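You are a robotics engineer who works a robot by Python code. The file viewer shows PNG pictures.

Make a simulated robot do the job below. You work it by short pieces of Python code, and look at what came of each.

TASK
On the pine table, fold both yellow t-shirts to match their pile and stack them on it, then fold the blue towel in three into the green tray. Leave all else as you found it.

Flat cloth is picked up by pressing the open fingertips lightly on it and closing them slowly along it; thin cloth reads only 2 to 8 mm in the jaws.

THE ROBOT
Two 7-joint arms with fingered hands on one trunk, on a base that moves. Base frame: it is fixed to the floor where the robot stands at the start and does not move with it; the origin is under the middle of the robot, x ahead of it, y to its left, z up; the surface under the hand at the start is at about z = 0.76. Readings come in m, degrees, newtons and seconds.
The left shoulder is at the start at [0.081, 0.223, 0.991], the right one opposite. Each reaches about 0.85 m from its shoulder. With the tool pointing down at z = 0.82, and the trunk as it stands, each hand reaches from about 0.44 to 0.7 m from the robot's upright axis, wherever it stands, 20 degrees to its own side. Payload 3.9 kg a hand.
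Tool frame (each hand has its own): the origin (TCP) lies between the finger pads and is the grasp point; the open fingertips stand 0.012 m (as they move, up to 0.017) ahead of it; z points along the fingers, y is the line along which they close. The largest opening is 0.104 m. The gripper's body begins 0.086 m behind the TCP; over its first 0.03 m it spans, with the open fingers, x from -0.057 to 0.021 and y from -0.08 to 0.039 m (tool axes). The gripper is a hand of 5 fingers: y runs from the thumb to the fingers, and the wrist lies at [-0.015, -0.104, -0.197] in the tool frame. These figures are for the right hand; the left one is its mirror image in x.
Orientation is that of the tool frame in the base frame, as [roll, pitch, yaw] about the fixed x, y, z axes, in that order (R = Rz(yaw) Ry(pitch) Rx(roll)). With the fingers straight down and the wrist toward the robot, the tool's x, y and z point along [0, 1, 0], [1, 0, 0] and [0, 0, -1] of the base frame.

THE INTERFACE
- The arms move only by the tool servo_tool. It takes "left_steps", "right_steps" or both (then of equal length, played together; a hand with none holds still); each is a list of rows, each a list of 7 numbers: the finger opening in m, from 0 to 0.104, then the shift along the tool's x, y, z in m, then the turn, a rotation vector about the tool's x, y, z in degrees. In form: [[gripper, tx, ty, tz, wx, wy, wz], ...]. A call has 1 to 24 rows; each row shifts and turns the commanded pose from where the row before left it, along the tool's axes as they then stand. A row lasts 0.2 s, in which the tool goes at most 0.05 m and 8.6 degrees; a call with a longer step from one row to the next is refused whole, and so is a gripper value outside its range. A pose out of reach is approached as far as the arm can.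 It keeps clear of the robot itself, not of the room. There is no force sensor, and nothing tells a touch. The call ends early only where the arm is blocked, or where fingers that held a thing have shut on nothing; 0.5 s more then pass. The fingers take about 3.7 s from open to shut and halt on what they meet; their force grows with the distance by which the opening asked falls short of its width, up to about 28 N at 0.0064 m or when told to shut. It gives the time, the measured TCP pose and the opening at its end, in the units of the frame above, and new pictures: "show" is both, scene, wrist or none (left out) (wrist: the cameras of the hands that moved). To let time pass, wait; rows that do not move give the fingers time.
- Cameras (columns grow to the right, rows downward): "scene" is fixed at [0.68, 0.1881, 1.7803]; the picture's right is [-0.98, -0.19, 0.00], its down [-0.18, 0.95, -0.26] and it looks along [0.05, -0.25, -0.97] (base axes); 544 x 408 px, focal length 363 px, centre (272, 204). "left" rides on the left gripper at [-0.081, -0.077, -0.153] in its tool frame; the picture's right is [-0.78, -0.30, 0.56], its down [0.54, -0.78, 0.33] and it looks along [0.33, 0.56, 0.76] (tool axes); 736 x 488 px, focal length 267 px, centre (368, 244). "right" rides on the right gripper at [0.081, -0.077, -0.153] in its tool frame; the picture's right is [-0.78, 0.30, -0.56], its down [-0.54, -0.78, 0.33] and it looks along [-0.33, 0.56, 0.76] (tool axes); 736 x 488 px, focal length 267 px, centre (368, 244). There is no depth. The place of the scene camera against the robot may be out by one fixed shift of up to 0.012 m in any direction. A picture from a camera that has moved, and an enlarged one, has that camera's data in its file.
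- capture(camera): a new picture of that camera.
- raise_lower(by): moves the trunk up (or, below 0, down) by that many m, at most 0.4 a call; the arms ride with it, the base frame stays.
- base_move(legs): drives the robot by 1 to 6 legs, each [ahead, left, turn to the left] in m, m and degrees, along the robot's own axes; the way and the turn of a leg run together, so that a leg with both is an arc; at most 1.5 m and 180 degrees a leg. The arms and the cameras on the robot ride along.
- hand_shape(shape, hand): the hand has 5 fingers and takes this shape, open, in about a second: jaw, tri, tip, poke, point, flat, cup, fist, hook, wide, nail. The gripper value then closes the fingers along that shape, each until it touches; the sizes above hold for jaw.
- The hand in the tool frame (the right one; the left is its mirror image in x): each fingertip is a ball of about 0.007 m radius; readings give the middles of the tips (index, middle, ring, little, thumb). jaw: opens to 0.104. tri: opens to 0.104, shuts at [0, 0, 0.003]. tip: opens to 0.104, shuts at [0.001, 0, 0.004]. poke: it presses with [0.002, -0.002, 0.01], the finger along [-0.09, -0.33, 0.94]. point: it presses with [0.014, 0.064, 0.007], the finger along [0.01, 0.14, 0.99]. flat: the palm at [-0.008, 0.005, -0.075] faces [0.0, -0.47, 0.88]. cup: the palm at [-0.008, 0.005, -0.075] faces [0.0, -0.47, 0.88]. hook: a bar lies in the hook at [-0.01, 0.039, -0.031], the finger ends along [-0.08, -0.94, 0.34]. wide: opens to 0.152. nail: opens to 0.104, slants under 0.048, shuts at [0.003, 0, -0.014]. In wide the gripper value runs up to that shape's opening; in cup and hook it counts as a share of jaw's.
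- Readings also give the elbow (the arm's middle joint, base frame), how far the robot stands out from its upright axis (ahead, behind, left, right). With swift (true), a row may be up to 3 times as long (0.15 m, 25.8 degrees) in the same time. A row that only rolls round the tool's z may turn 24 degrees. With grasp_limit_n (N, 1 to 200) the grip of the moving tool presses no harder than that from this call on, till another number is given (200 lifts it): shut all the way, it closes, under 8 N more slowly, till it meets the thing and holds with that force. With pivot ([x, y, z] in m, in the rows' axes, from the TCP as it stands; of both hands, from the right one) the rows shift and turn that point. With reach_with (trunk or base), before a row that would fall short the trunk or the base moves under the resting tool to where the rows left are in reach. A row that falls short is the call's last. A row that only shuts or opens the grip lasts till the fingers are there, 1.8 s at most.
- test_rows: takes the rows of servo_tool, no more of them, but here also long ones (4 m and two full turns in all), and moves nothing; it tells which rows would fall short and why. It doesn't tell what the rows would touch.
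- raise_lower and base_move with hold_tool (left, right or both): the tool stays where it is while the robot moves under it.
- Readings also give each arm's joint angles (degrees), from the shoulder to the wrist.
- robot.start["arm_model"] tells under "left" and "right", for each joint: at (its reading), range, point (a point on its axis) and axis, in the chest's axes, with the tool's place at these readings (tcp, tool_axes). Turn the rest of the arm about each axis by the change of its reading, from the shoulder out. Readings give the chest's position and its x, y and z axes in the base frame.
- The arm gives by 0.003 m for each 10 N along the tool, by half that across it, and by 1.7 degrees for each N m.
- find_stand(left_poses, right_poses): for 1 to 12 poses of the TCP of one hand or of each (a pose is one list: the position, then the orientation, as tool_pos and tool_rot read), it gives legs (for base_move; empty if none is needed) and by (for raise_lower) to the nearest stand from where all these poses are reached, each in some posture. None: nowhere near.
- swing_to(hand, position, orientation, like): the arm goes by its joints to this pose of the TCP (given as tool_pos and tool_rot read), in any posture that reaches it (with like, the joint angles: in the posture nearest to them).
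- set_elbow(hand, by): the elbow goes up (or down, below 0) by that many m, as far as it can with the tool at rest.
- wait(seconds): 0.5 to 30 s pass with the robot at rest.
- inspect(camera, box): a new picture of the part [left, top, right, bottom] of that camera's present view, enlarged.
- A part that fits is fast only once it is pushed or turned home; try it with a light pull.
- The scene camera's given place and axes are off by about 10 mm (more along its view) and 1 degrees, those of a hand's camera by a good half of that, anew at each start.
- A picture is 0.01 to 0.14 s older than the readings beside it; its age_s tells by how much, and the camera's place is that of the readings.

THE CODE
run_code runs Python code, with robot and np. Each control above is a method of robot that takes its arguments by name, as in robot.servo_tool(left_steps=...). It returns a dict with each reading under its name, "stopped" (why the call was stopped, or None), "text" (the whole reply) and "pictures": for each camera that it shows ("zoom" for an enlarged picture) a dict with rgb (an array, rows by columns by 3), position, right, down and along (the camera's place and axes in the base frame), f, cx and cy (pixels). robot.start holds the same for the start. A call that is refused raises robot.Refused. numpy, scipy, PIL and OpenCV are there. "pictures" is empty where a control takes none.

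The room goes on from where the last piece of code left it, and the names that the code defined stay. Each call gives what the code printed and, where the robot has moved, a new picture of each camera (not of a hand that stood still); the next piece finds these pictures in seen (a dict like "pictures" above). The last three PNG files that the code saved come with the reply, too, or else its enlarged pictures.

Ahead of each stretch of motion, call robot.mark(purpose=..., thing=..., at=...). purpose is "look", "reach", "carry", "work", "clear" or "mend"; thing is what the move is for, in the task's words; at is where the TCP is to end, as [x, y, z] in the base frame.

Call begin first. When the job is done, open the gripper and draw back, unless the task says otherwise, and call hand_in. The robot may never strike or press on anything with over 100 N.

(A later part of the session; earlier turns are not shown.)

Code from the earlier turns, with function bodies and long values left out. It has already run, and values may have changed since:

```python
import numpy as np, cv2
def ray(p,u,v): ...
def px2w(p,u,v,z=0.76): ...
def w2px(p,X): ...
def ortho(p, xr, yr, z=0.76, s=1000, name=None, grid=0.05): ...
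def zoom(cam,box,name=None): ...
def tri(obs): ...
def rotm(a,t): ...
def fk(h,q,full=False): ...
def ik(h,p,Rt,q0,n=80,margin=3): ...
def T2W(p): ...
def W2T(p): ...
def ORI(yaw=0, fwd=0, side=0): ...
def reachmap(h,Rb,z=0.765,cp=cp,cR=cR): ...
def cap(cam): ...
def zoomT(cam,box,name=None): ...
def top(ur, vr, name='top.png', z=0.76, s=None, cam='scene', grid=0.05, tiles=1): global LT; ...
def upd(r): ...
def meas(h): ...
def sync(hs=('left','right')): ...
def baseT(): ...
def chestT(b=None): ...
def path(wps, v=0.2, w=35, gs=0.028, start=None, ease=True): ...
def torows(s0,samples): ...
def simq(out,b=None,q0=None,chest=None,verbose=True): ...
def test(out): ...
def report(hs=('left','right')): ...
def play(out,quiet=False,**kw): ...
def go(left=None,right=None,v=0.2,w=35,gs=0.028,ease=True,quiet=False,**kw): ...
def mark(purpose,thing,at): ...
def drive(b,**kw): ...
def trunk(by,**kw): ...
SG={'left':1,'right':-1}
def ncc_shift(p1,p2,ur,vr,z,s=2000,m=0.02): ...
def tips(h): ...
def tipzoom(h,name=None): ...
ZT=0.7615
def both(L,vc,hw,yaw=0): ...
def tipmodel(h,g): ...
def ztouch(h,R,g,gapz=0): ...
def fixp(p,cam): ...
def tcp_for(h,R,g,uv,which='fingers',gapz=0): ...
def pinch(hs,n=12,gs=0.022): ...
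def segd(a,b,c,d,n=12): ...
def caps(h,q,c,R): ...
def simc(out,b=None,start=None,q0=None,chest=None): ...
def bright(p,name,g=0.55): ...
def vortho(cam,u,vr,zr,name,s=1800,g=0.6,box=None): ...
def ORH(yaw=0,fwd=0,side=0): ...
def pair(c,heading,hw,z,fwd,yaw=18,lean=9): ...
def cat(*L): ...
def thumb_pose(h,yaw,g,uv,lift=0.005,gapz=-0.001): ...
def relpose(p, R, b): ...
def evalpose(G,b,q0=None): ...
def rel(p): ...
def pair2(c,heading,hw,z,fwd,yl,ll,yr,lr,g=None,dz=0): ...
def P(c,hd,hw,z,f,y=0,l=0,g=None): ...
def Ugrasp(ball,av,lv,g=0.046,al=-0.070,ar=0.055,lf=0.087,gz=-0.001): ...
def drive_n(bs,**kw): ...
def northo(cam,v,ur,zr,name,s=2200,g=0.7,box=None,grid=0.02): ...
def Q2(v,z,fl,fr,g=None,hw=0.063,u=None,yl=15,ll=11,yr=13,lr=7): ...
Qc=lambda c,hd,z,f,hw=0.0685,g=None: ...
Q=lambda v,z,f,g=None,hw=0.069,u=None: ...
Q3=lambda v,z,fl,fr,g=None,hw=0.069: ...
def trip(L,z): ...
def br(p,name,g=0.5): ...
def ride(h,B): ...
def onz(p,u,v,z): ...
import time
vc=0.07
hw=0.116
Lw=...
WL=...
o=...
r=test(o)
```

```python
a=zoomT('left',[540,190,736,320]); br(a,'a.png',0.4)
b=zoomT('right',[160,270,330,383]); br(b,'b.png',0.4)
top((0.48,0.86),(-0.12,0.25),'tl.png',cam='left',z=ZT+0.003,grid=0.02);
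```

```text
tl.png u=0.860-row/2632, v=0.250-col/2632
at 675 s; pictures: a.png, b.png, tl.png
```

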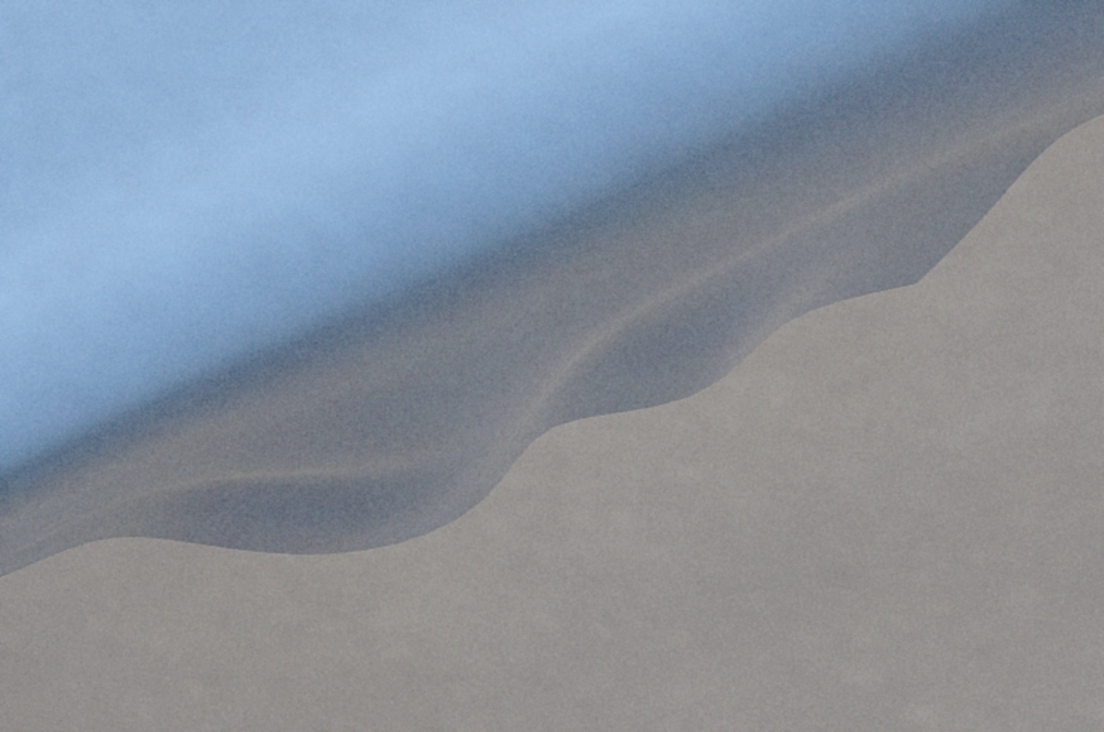

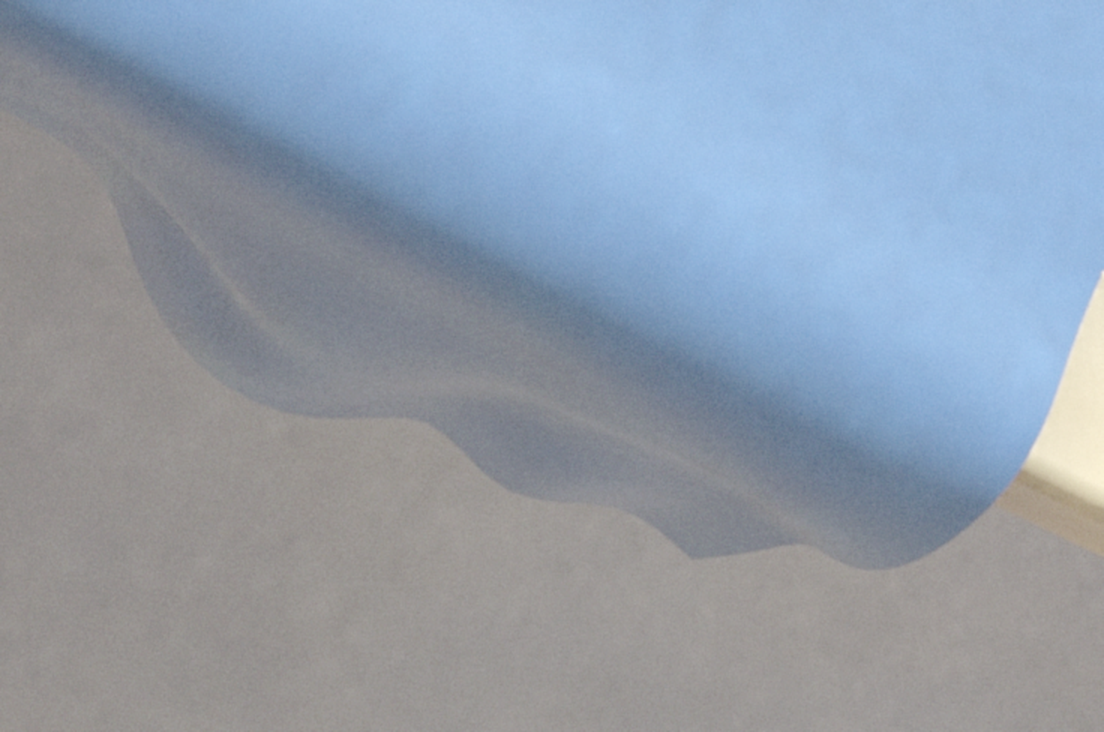

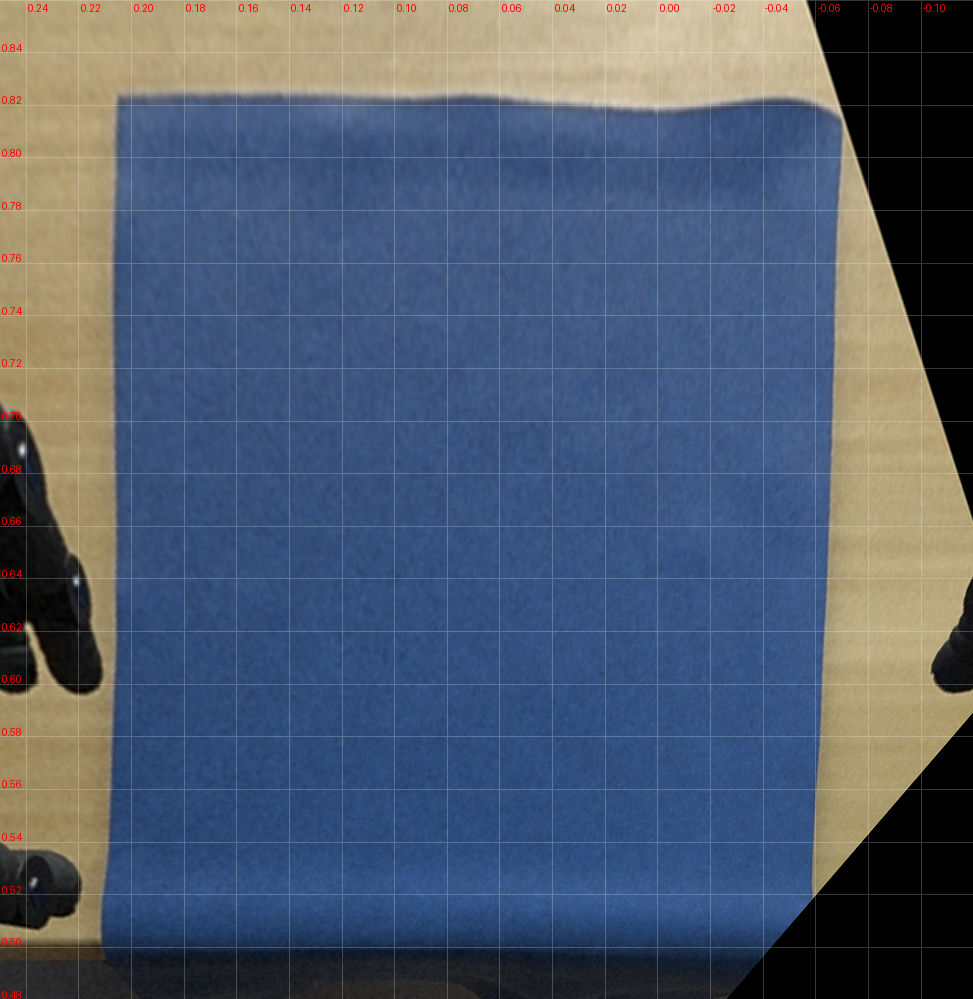

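```python
print(tri([(a,917/1.5,284/1.5),(b,692/1.5,559/1.5)]))
print(tri([(a,550/1.5,428/1.5),(b,428/1.5,421/1.5)]))
print(tri([(a,700/1.5,392/1.5),(b,520/1.5,493/1.5)]))
print(a['position'],b['position'])
```

```text
(array([ 0.4859, -0.0606,  0.6381]), [0.004701828108931028, 0.004701828108931179])
(array([ 0.4882, -0.0054,  0.6468]), [0.00447545002782053, 0.004475450027820654])
(array([ 0.4839, -0.0258,  0.6439]), [0.004558676890362802, 0.004558676890362763])
[0.4419 0.1026 1.0033] [0.4424 0.0243 1.0036]
at 675 s; pictures: none, as the robot has not moved
```

```python
g=0.042
Rl=ORH(-1,1.5,0); Rr=ORH(-1,1.5,0)
pl_=tcp_for('left',Rl,g,(0.549,0.1855),'mid',-0.002); pr_=tcp_for('right',Rr,g,(0.543,-0.0445),'mid',-0.002)
mark('reach','blue towel',pl_)
o=path({'left':[(pl_+[0,0,0.022],Rl,g),(pl_,Rl,g)],'right':[(pr_+[0,0,0.022],Rr,g),(pr_,Rr,g)]},v=[0.13,0.06])
simc(o); r=test(o)
if 'every row' in r['text']:
    play(o,quiet=True); pinch(['left','right'],16)
```

```text
n 6 clear (np.float64(0.024), 'cam', 'cam', 2) low (np.float64(0.867), 'right', 'wrist', 5)
   left bad [] min [ 111.   45. -103.  131.   49.  -85.   89.] max [120.  46. -96. 134.  64. -80.  91.]
   right bad [] min [ 122.   36. -114.  130. -127.   76.  -83.] max [ 131.   40. -108.  133. -113.   78.  -76.]
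every row is in reach
left fingertips at the last pose, as now bent (base frame): [[0.533, 0.282, 0.767], [0.53, 0.299, 0.767], [0.527, 0.315, 0.771], [0.527, 0.33, 0.783], [0.476, 0.278, 0.767]]
right fingertips at the last pose, as now bent (base frame): [[0.568, 0.066, 0.767], [0.57, 0.049, 0.767], [0.573, 0.033, 0.771], [0.578, 0.018, 0.783], [0.513, 0.049, 0.767]]
  left at [0.5486 0.1842 0.7735] err [-0.0004 -0.0013  0.0032] rot err 0.5 gap 0.011 q [ 112   45 -102  132   49  -80   92]
  right at [ 0.542  -0.0457  0.7731] err [-0.001  -0.0012  0.0028] rot err 0.5 gap 0.0094 q [ 123   36 -114  131 -128   76  -76]
  t 680.5 base [ 0.067   0.0566 -0.3   ] chest z 0.9983 stopped None
[[-0.0059, 0.011, 0.0034], [0.0112, 0.0109, 0.0025], [-0.0006, -0.005, -0.0001]]
[[0.0055, 0.0137, 0.0037], [-0.0109, 0.0106, 0.0031], [0.002, -0.0032, 0.0005]]
at 680 s; pictures: scene, right, left
```

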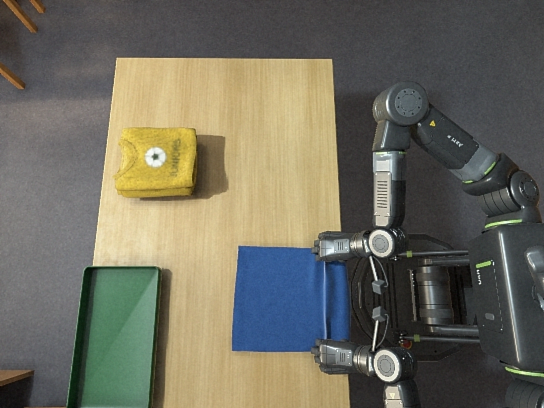

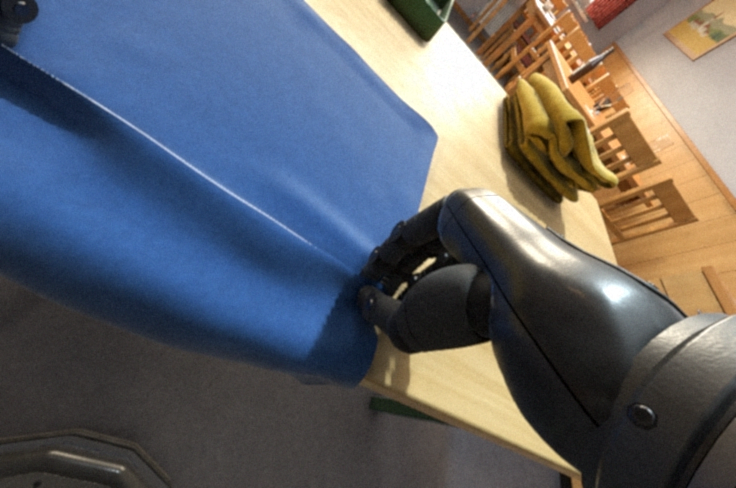

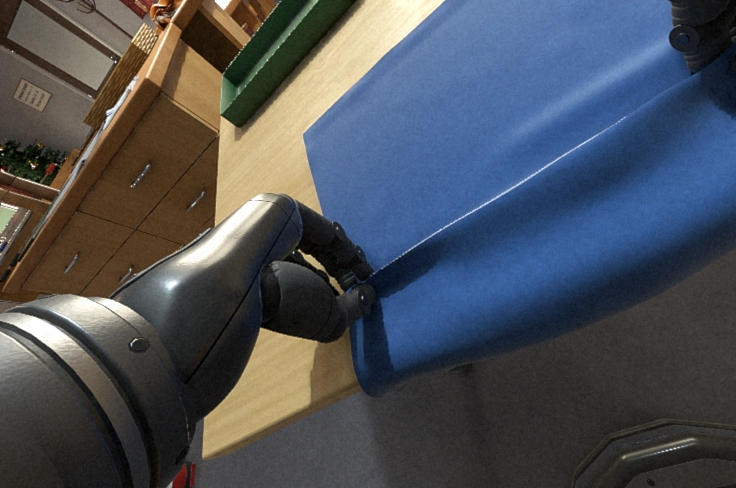

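```python
vc=0.16; hw=0.1155
for B in [(0.355,0.085,3.),(0.34,0.10,2.)]:
  for pmax in (36,44):
    stt={h:(np.array([1.03,vc+s*hw,1.10]),ORI(0,26),0.0) for h,s in SG.items()}
    o=path(both([(1.035,1.035,26,None),(1.10,0.965,34,None),(1.168,0.905,pmax,None),(1.13,0.893,33,None),(1.08,0.863,20,None),(1.05,0.833,10,None),(1.04,0.815,5,None)],vc,hw),v=0.12,start=stt)
    print(B,pmax); simc(o,b=B,start=stt,q0={'left':[140,20,-84,60,67,-70,40],'right':[145,15,-95,55,-104,65,-140]})
```

```text
(0.355, 0.085, 3.0) 36
n 19 clear (np.float64(0.025), 'cam', 'cam', 0) low (np.float64(0.906), 'left', 'wrist', 18)
   left bad [] min [109.  28. -98.  70.  30. -69.  54.] max [131.  39. -87.  94.  62. -42.  72.]
   right bad [] min [ 119.   17. -113.   70. -148.   50. -108.] max [ 142.   25. -102.   93. -114.   70.  -87.]
(0.355, 0.085, 3.0) 44
n 19 clear (np.float64(0.025), 'cam', 'cam', 0) low (np.float64(0.906), 'left', 'wrist', 18)
   left bad [] min [105.  29. -98.  74.  15. -69.  54.] max [131.  39. -87.  94.  62. -42.  81.]
   right bad [] min [ 117.   18. -113.   73. -160.   53. -108.] max [ 142.   25. -102.   93. -114.   70.  -80.]
(0.34, 0.1, 2.0) 36
n 19 clear (np.float64(0.025), 'cam', 'cam', 0) low (np.float64(0.906), 'left', 'wrist', 18)
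   left bad [] min [109.  25. -97.  66.  30. -68.  54.] max [131.  37. -88.  91.  62. -41.  72.]
   right bad [] min [ 117.   16. -112.   65. -147.   46. -112.] max [ 141.   25. -102.   89. -114.   68.  -90.]
(0.34, 0.1, 2.0) 44
n 19 clear (np.float64(0.025), 'cam', 'cam', 0) low (np.float64(0.906), 'left', 'wrist', 18)
   left bad [] min [106.  27. -98.  70.  15. -68.  54.] max [131.  37. -88.  91.  62. -41.  81.]
   right bad [] min [ 116.   17. -112.   69. -160.   49. -112.] max [ 141.   25. -102.   89. -114.   68.  -82.]
at 680 s; pictures: none, as the robot has not moved
```

```python
B=(0.32,0.11,0.)
mark('carry','blue towel',(1.02,0.16+hw,1.11))
Lw=[(0.556,0.86,4,0.072),(0.60,1.0,13,0.082),(0.68,1.085,21,0.096),(0.765,1.11,26,0.104)]
o=path({h:[((u,c+s*hw,z),ORI(0,p),None) for u,z,p,c in Lw] for h,s in SG.items()},v=0.17)
simc(o); r=test(o)
if 'every row' in r['text']:
    play(o,quiet=True); drive(B); report(); time.sleep(2)
    u0=meas('left')[0][0]
    vortho('left',u0,(-0.05,0.38),(0.74,1.16),'vl.png',s=2000); vortho('right',u0,(-0.05,0.38),(0.74,1.16),'vr.png',s=2000)
```

```text
n 15 clear (np.float64(0.024), 'cam', 'cam', 0) low (np.float64(0.882), 'right', 'wrist', 0)
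   left bad [] min [ 113.   34. -101.   82.   52.  -86.   52.] max [136.  46. -86. 131.  71. -70.  91.]
   right bad [] min [ 124.   20. -113.   76. -125.   67. -118.] max [ 146.   38.  -99.  130. -105.   79.  -78.]
every row is in reach
left fingertips at the last pose, as now bent (base frame): [[0.722, 0.352, 1.113], [0.719, 0.369, 1.113], [0.712, 0.385, 1.114], [0.706, 0.399, 1.126], [0.706, 0.354, 1.108]]
right fingertips at the last pose, as now bent (base frame): [[0.765, 0.137, 1.113], [0.765, 0.12, 1.112], [0.765, 0.103, 1.114], [0.764, 0.087, 1.126], [0.75, 0.13, 1.109]]
base [ 0.3185  0.1097 -0.2   ] None
  left at [1.0136 0.2758 1.1102] err [0. 0. 0.] rot err 0.0 gap 0.0051 q [133  34 -86  83  62 -71  52]
  right at [1.0146 0.0446 1.111 ] err [0. 0. 0.] rot err 0.0 gap 0.0088 q [ 142   21 -100   78 -111   67 -117]
  t 687.0 base [ 0.3185  0.1097 -0.2   ] chest z 0.9985 stopped None
at 690 s; pictures: scene, right, left, vl.png, vr.png
```

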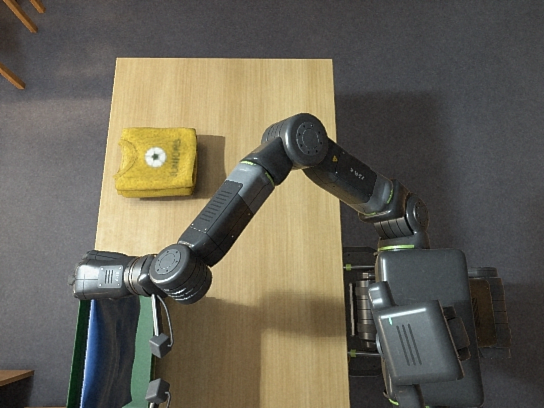

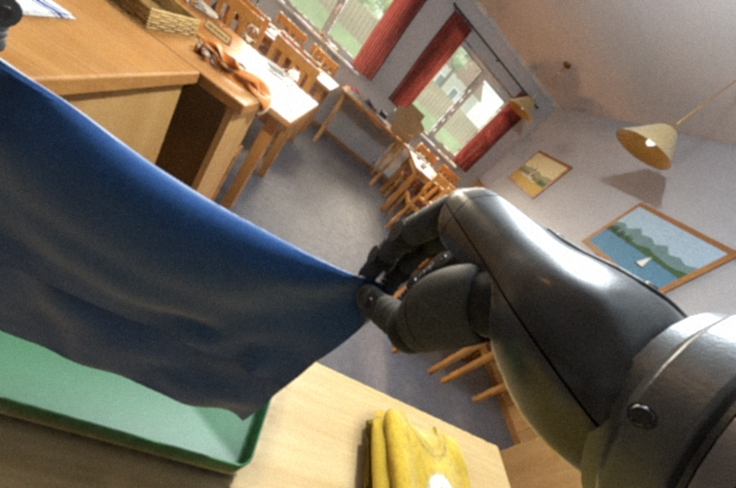

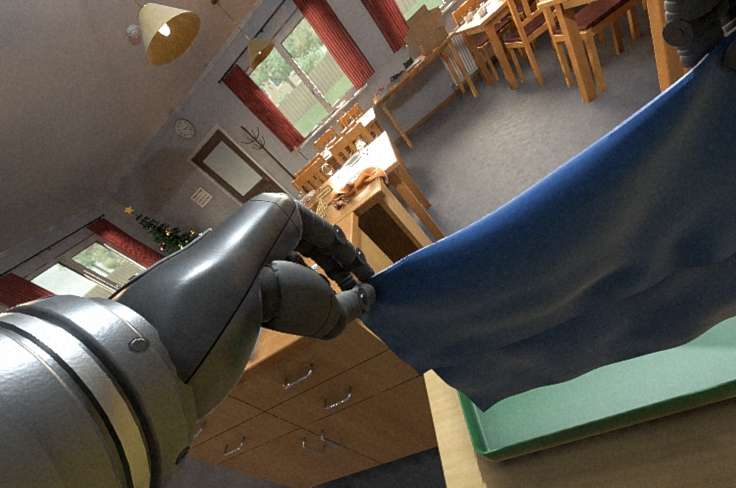

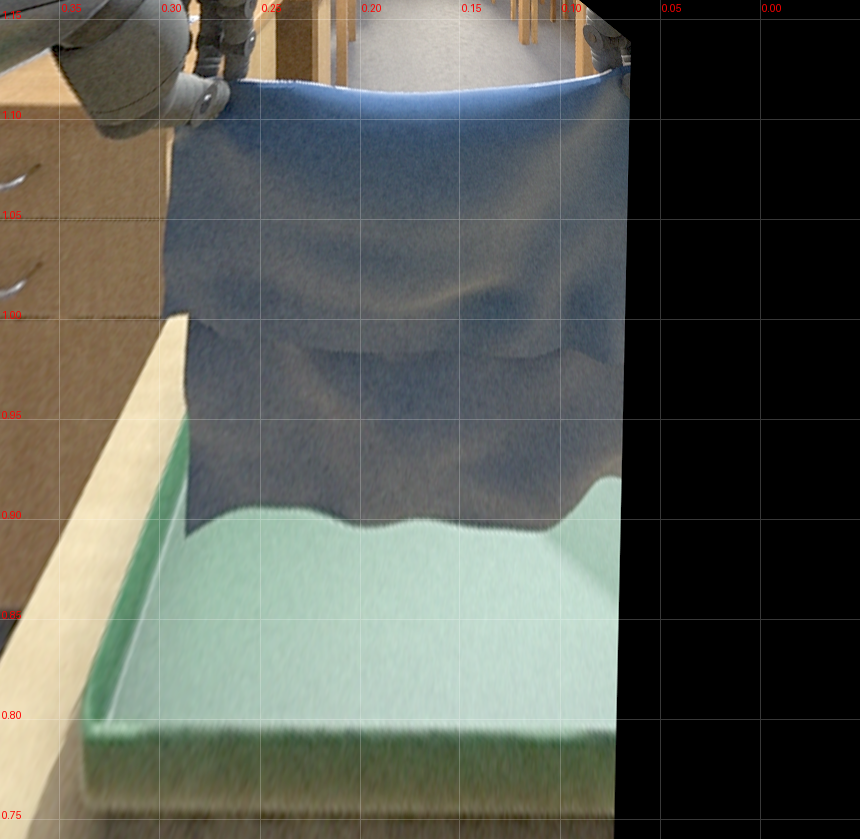

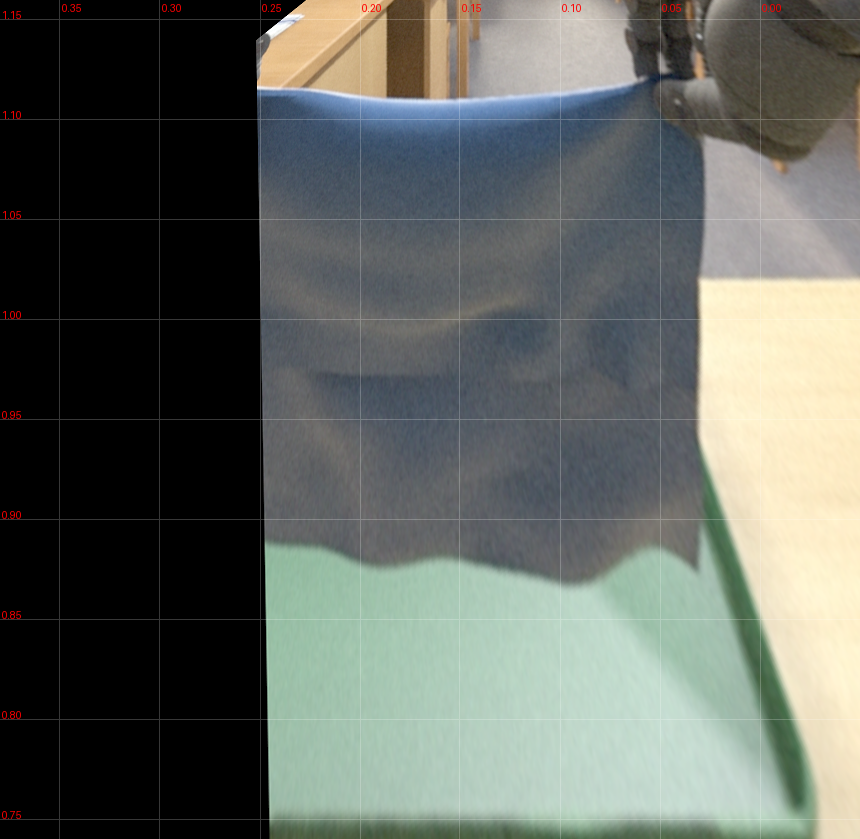

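```python
vc=0.160; hw=0.117
mark('work','blue towel',(1.16,vc+hw,0.912))
o=path(both([(1.010,1.06,26,None),(1.024,1.032,26,None),(1.092,0.97,28,None),(1.16,0.914,30,None)],vc,hw),v=0.11)
simc(o); r=test(o)
if 'every row' in r['text']:
    play(o)
    top((0.95,1.25),(-0.06,0.36),'top.png',z=0.77,grid=0.02)
    top((0.95,1.25),(-0.06,0.36),'tr.png',z=0.77,grid=0.02,cam='right')
    top((0.95,1.25),(-0.06,0.36),'tl.png',z=0.77,grid=0.02,cam='left')
```

```text
n 13 clear (np.float64(0.026), 'cam', 'cam', 0) low (np.float64(0.956), 'left', 'wrist', 12)
   left bad [] min [111.  23. -94.  58.  44. -71.  54.] max [132.  38. -86.  90.  61. -42.  61.]
   right bad [] min [ 117.   10. -109.   52. -131.   42. -115.] max [ 141.   24. -100.   86. -113.   66. -106.]
every row is in reach
left fingertips at the last pose, as now bent (base frame): [[1.101, 0.483, 0.916], [1.097, 0.501, 0.916], [1.087, 0.515, 0.916], [1.081, 0.529, 0.928], [1.086, 0.486, 0.911]]
right fingertips at the last pose, as now bent (base frame): [[1.144, 0.267, 0.917], [1.143, 0.248, 0.916], [1.143, 0.232, 0.918], [1.142, 0.216, 0.929], [1.129, 0.259, 0.913]]
  left at [1.1599 0.2772 0.9138] err [-0.0001  0.0002 -0.0002] rot err 0.1 gap 0.0051 q [111  24 -92  60  43 -43  58]
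  right at [1.1598 0.0433 0.9145] err [-0.0002  0.0003  0.0005] rot err 0.2 gap 0.0088 q [ 117   10 -108   53 -132   43 -109]
  t 692.8 base [ 0.3185  0.1098 -0.2   ] chest z 0.9976 stopped None
top.png u=1.250-row/2619, v=0.360-col/2619
tr.png u=1.250-row/2619, v=0.360-col/2619
tl.png u=1.250-row/2619, v=0.360-col/2619
at 693 s; pictures: scene, right, left, top.png, tr.png, tl.png
```

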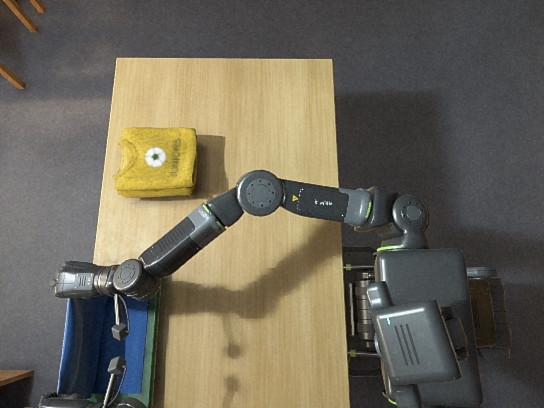

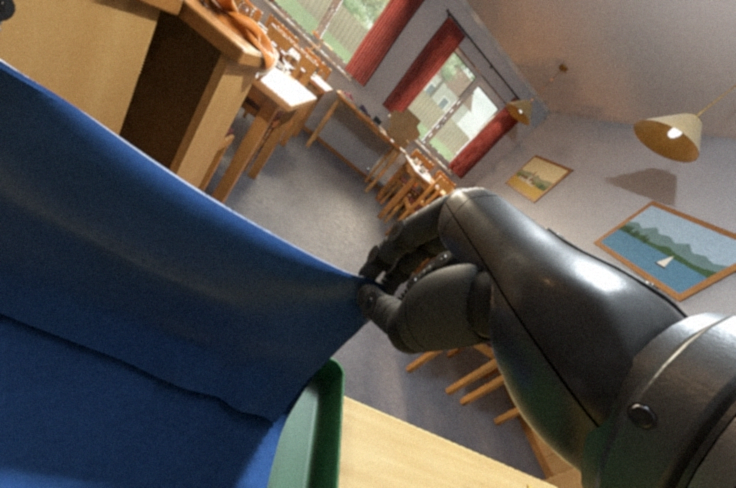

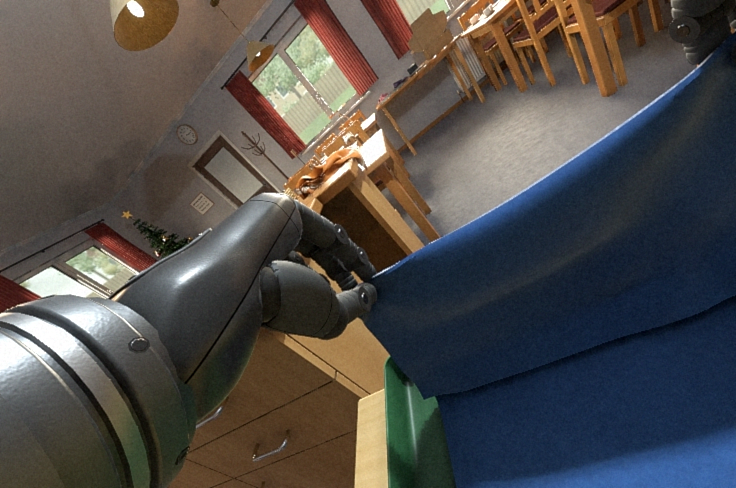

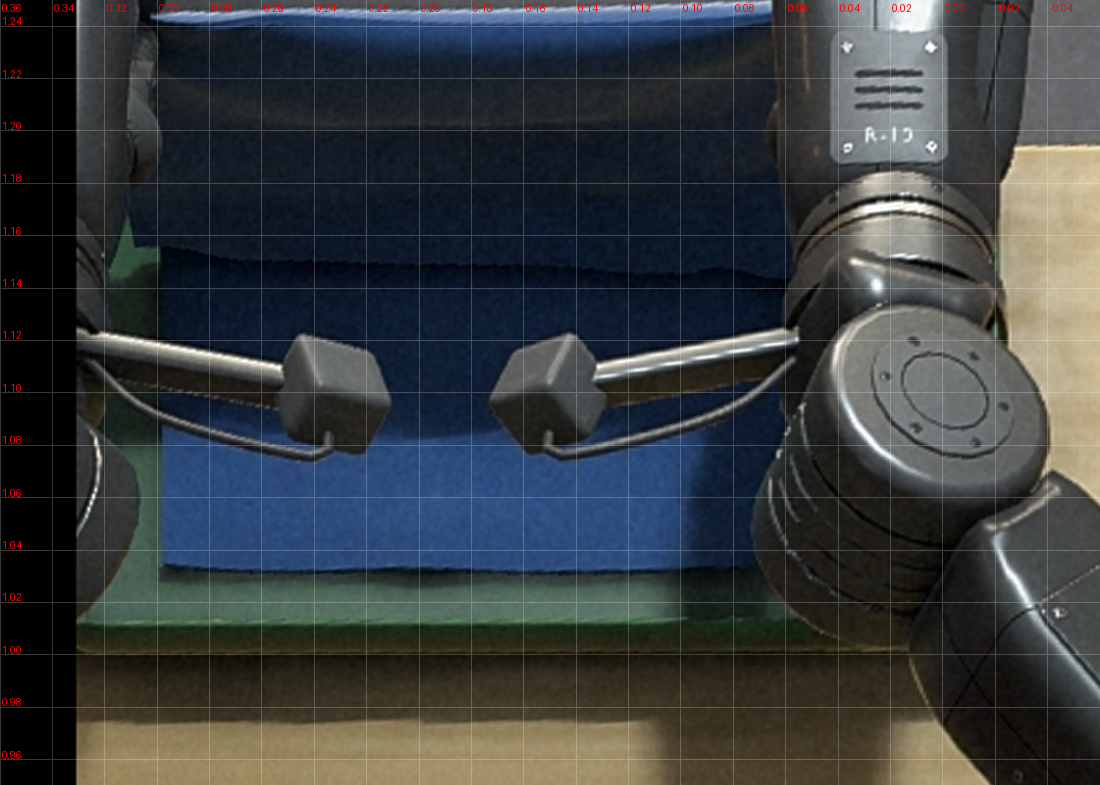

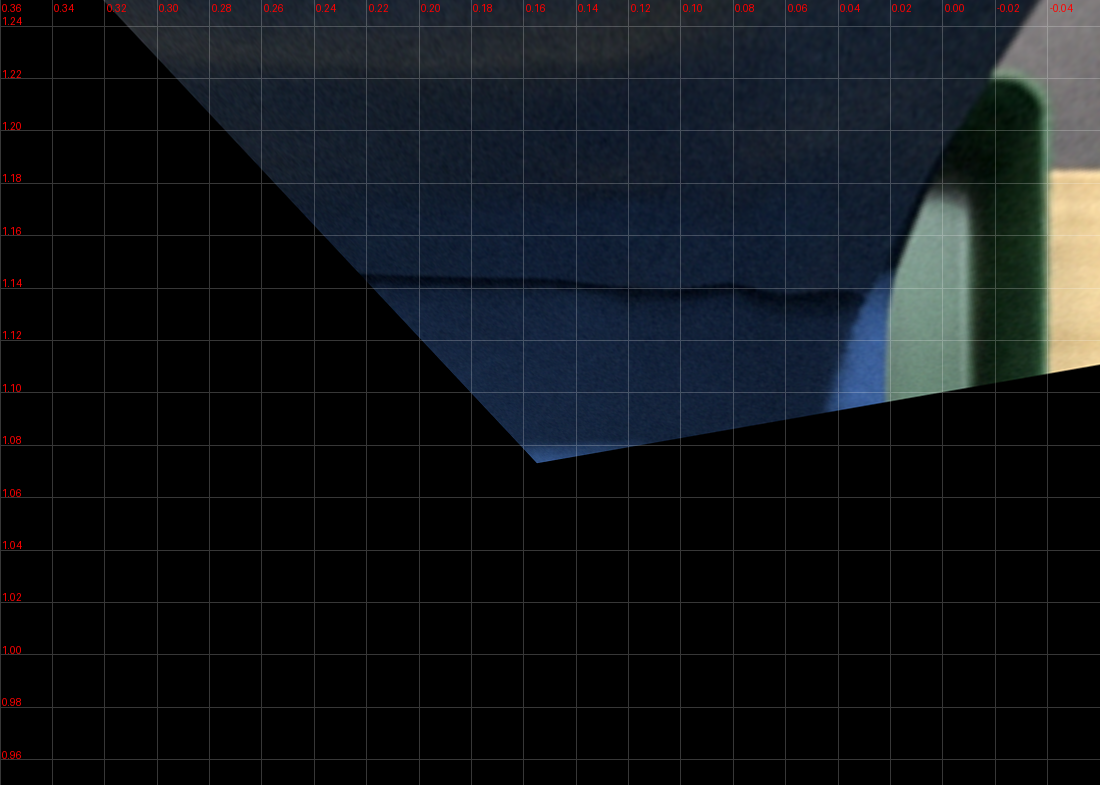

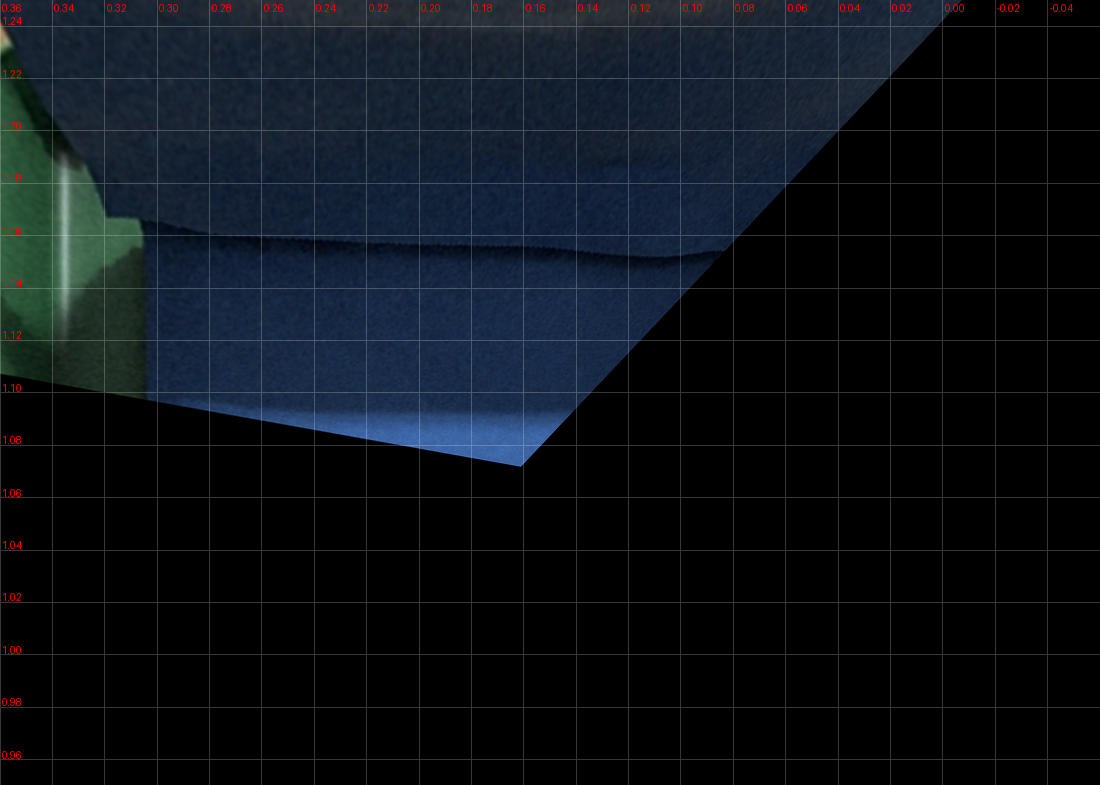

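```python
mark('work','blue towel',(1.042,vc+hw,0.806))
Lw=[(1.148,0.912,32,-0.008),(1.128,0.900,32,-0.008),(1.098,0.872,25,-0.005),(1.068,0.840,14,-0.002),(1.042,0.808,4,0)]
WL={'left':[((u,vc+hw,z+dz),ORI(0,p),None) for u,z,p,dz in Lw],'right':[((u,vc-hw,z),ORI(0,p),None) for u,z,p,dz in Lw]}
o=path(WL,v=0.09); simc(o); r=test(o)
if 'every row' in r['text']:
    play(o)
    top((0.95,1.25),(-0.06,0.36),'top.png',z=0.78,grid=0.02)
    br(cap('left'),'a.png',0.6); br(cap('right'),'b.png',0.6)
```

```text
n 11 clear (np.float64(0.028), 'cam', 'cam', 10) low (np.float64(0.901), 'left', 'wrist', 10)
   left bad [] min [108.  25. -95.  62.  33. -61.  54.] max [110.  32. -93.  78.  62. -43.  69.]
   right bad [] min [ 116.   12. -109.   56. -142.   43. -115.] max [ 118.   18. -108.   73. -112.   57.  -97.]
every row is in reach
left fingertips at the last pose, as now bent (base frame): [[0.984, 0.46, 0.804], [0.98, 0.478, 0.805], [0.972, 0.494, 0.808], [0.971, 0.509, 0.821], [0.968, 0.462, 0.807]]
right fingertips at the last pose, as now bent (base frame): [[1.028, 0.245, 0.805], [1.028, 0.227, 0.806], [1.028, 0.21, 0.808], [1.032, 0.195, 0.821], [1.013, 0.237, 0.808]]
  left at [1.0431 0.277  0.8081] err [ 0.0011 -0.      0.0001] rot err 0.2 gap 0.0029 q [109  31 -95  76  62 -61  54]
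  right at [1.0424 0.0432 0.808 ] err [0.0004 0.0002 0.    ] rot err 0.1 gap 0.0066 q [ 117   18 -109   71 -111   57 -115]
  t 697.0 base [ 0.3185  0.1098 -0.2   ] chest z 0.9985 stopped None
top.png u=1.250-row/2619, v=0.360-col/2619
at 697 s; pictures: scene, right, left, top.png, a.png, b.png
```

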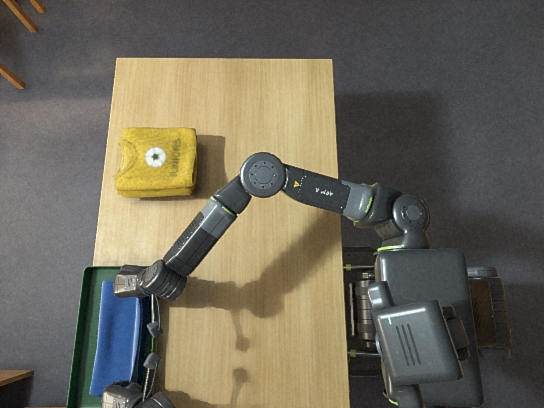

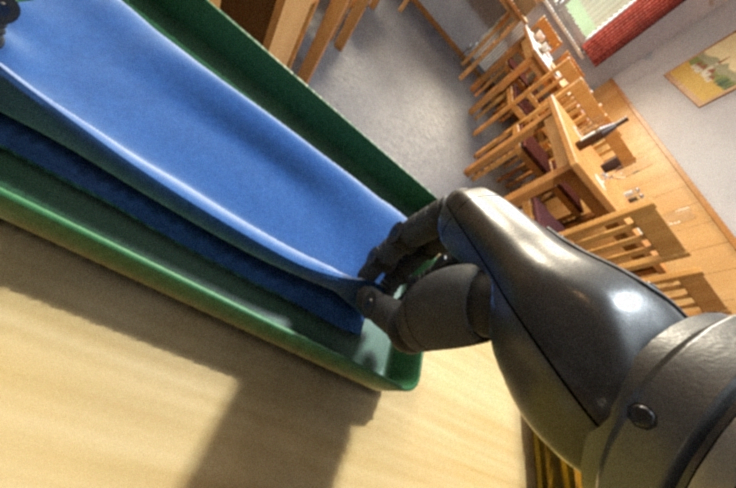

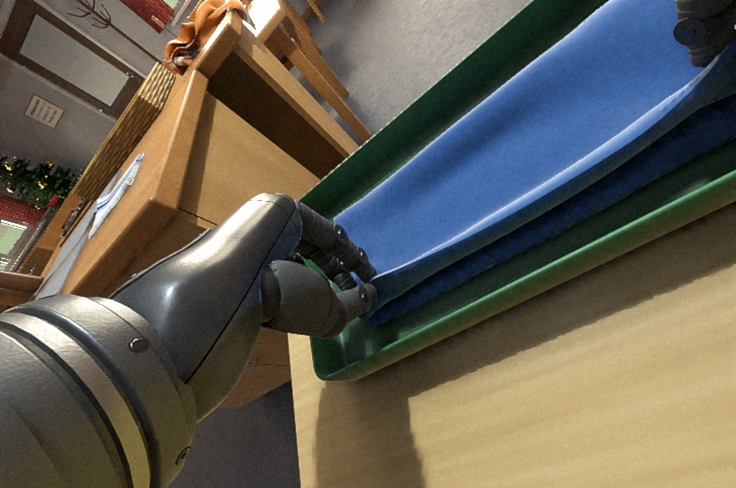

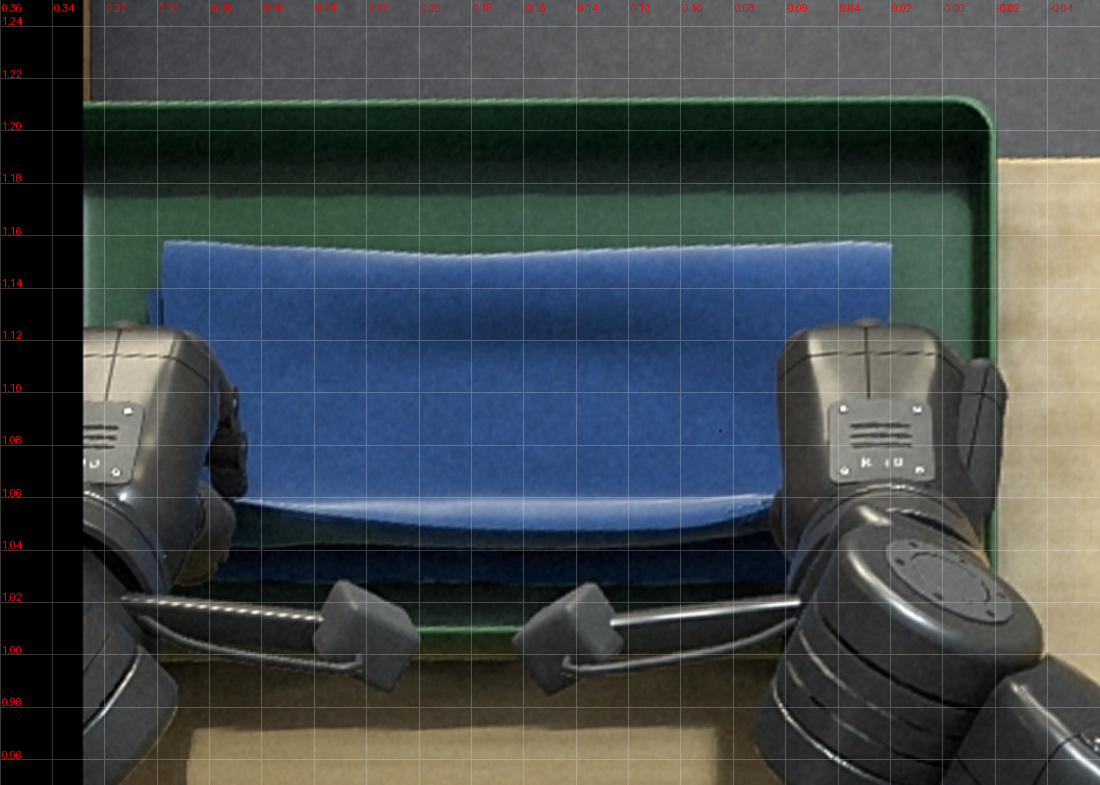

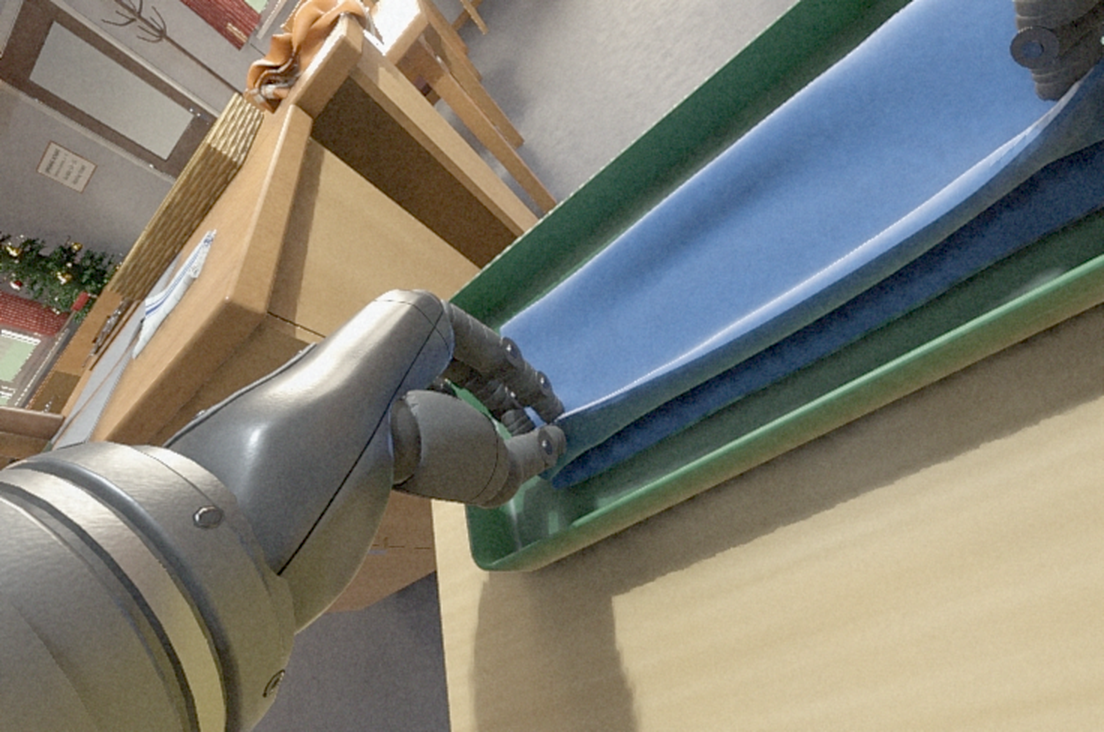

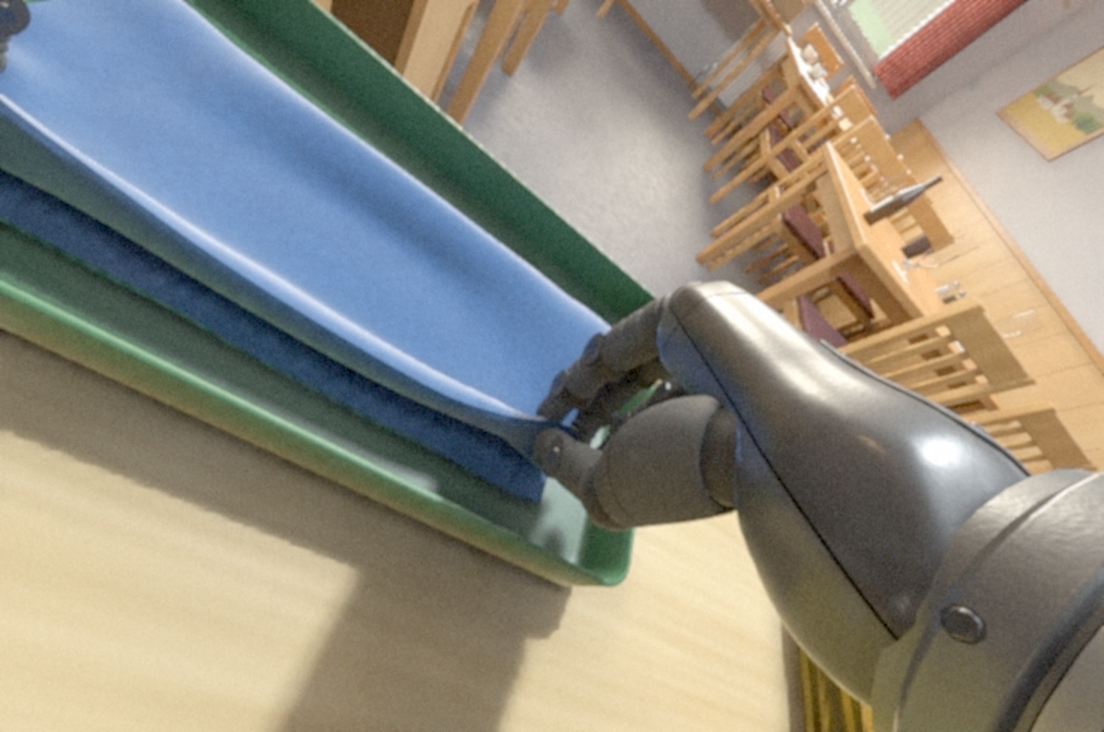

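```python
mark('clear','blue towel',(0.84,0.30,0.97))
o=path({h:[((1.038,vc+s*hw,0.814),ORI(0,2),0.024),((1.031,vc+s*hw,0.822),ORI(0,1),0.030),((1.02,vc+s*hw,0.87),ORI(0,5),0.036),((0.94,0.14+s*0.16,0.94),ORI(0,14),0.05),((0.82,0.11+s*0.20,0.97),ORI(0,18),0.06)] for h,s in SG.items()},v=[0.08,0.06,0.12,0.18,0.18])
simc(o); r=test(o)
if 'every row' in r['text']:
    play(o)
    top((0.95,1.25),(-0.06,0.36),'top.png',z=0.78,grid=0.02)
    br(cap('left'),'a.png',0.6); br(cap('right'),'b.png',0.6)
```

```text
n 16 clear (np.float64(0.028), 'cam', 'cam', 4) low (np.float64(0.901), 'left', 'wrist', 0)
   left bad [] min [109.  31. -95.  75.  60. -84.  51.] max [130.  60. -87. 133.  66. -60.  74.]
   right bad [] min [ 116.   17. -109.   70. -116.   57. -118.] max [ 146.   60. -105.  133. -107.   76. -103.]
every row is in reach
left fingertips at the last pose, as now bent (base frame): [[0.761, 0.452, 0.968], [0.756, 0.47, 0.969], [0.746, 0.485, 0.971], [0.742, 0.499, 0.983], [0.744, 0.454, 0.967]]
right fingertips at the last pose, as now bent (base frame): [[0.834, 0.073, 0.97], [0.833, 0.054, 0.969], [0.833, 0.038, 0.971], [0.835, 0.022, 0.983], [0.819, 0.065, 0.968]]
  left at [0.8202 0.3096 0.9707] err [ 0.0002 -0.0004  0.0007] rot err 0.1 gap 0.059 q [129  60 -85 133  64 -84  74]
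  right at [ 0.8199 -0.0909  0.9702] err [-0.0001 -0.0009  0.0002] rot err 0.1 gap 0.0598 q [ 145   60 -104  133 -114   76 -103]
  t 701.2 base [ 0.3185  0.1098 -0.2   ] chest z 0.9993 stopped None
top.png u=1.250-row/2619, v=0.360-col/2619
at 701 s; pictures: scene, right, left, top.png, a.png, b.png
```

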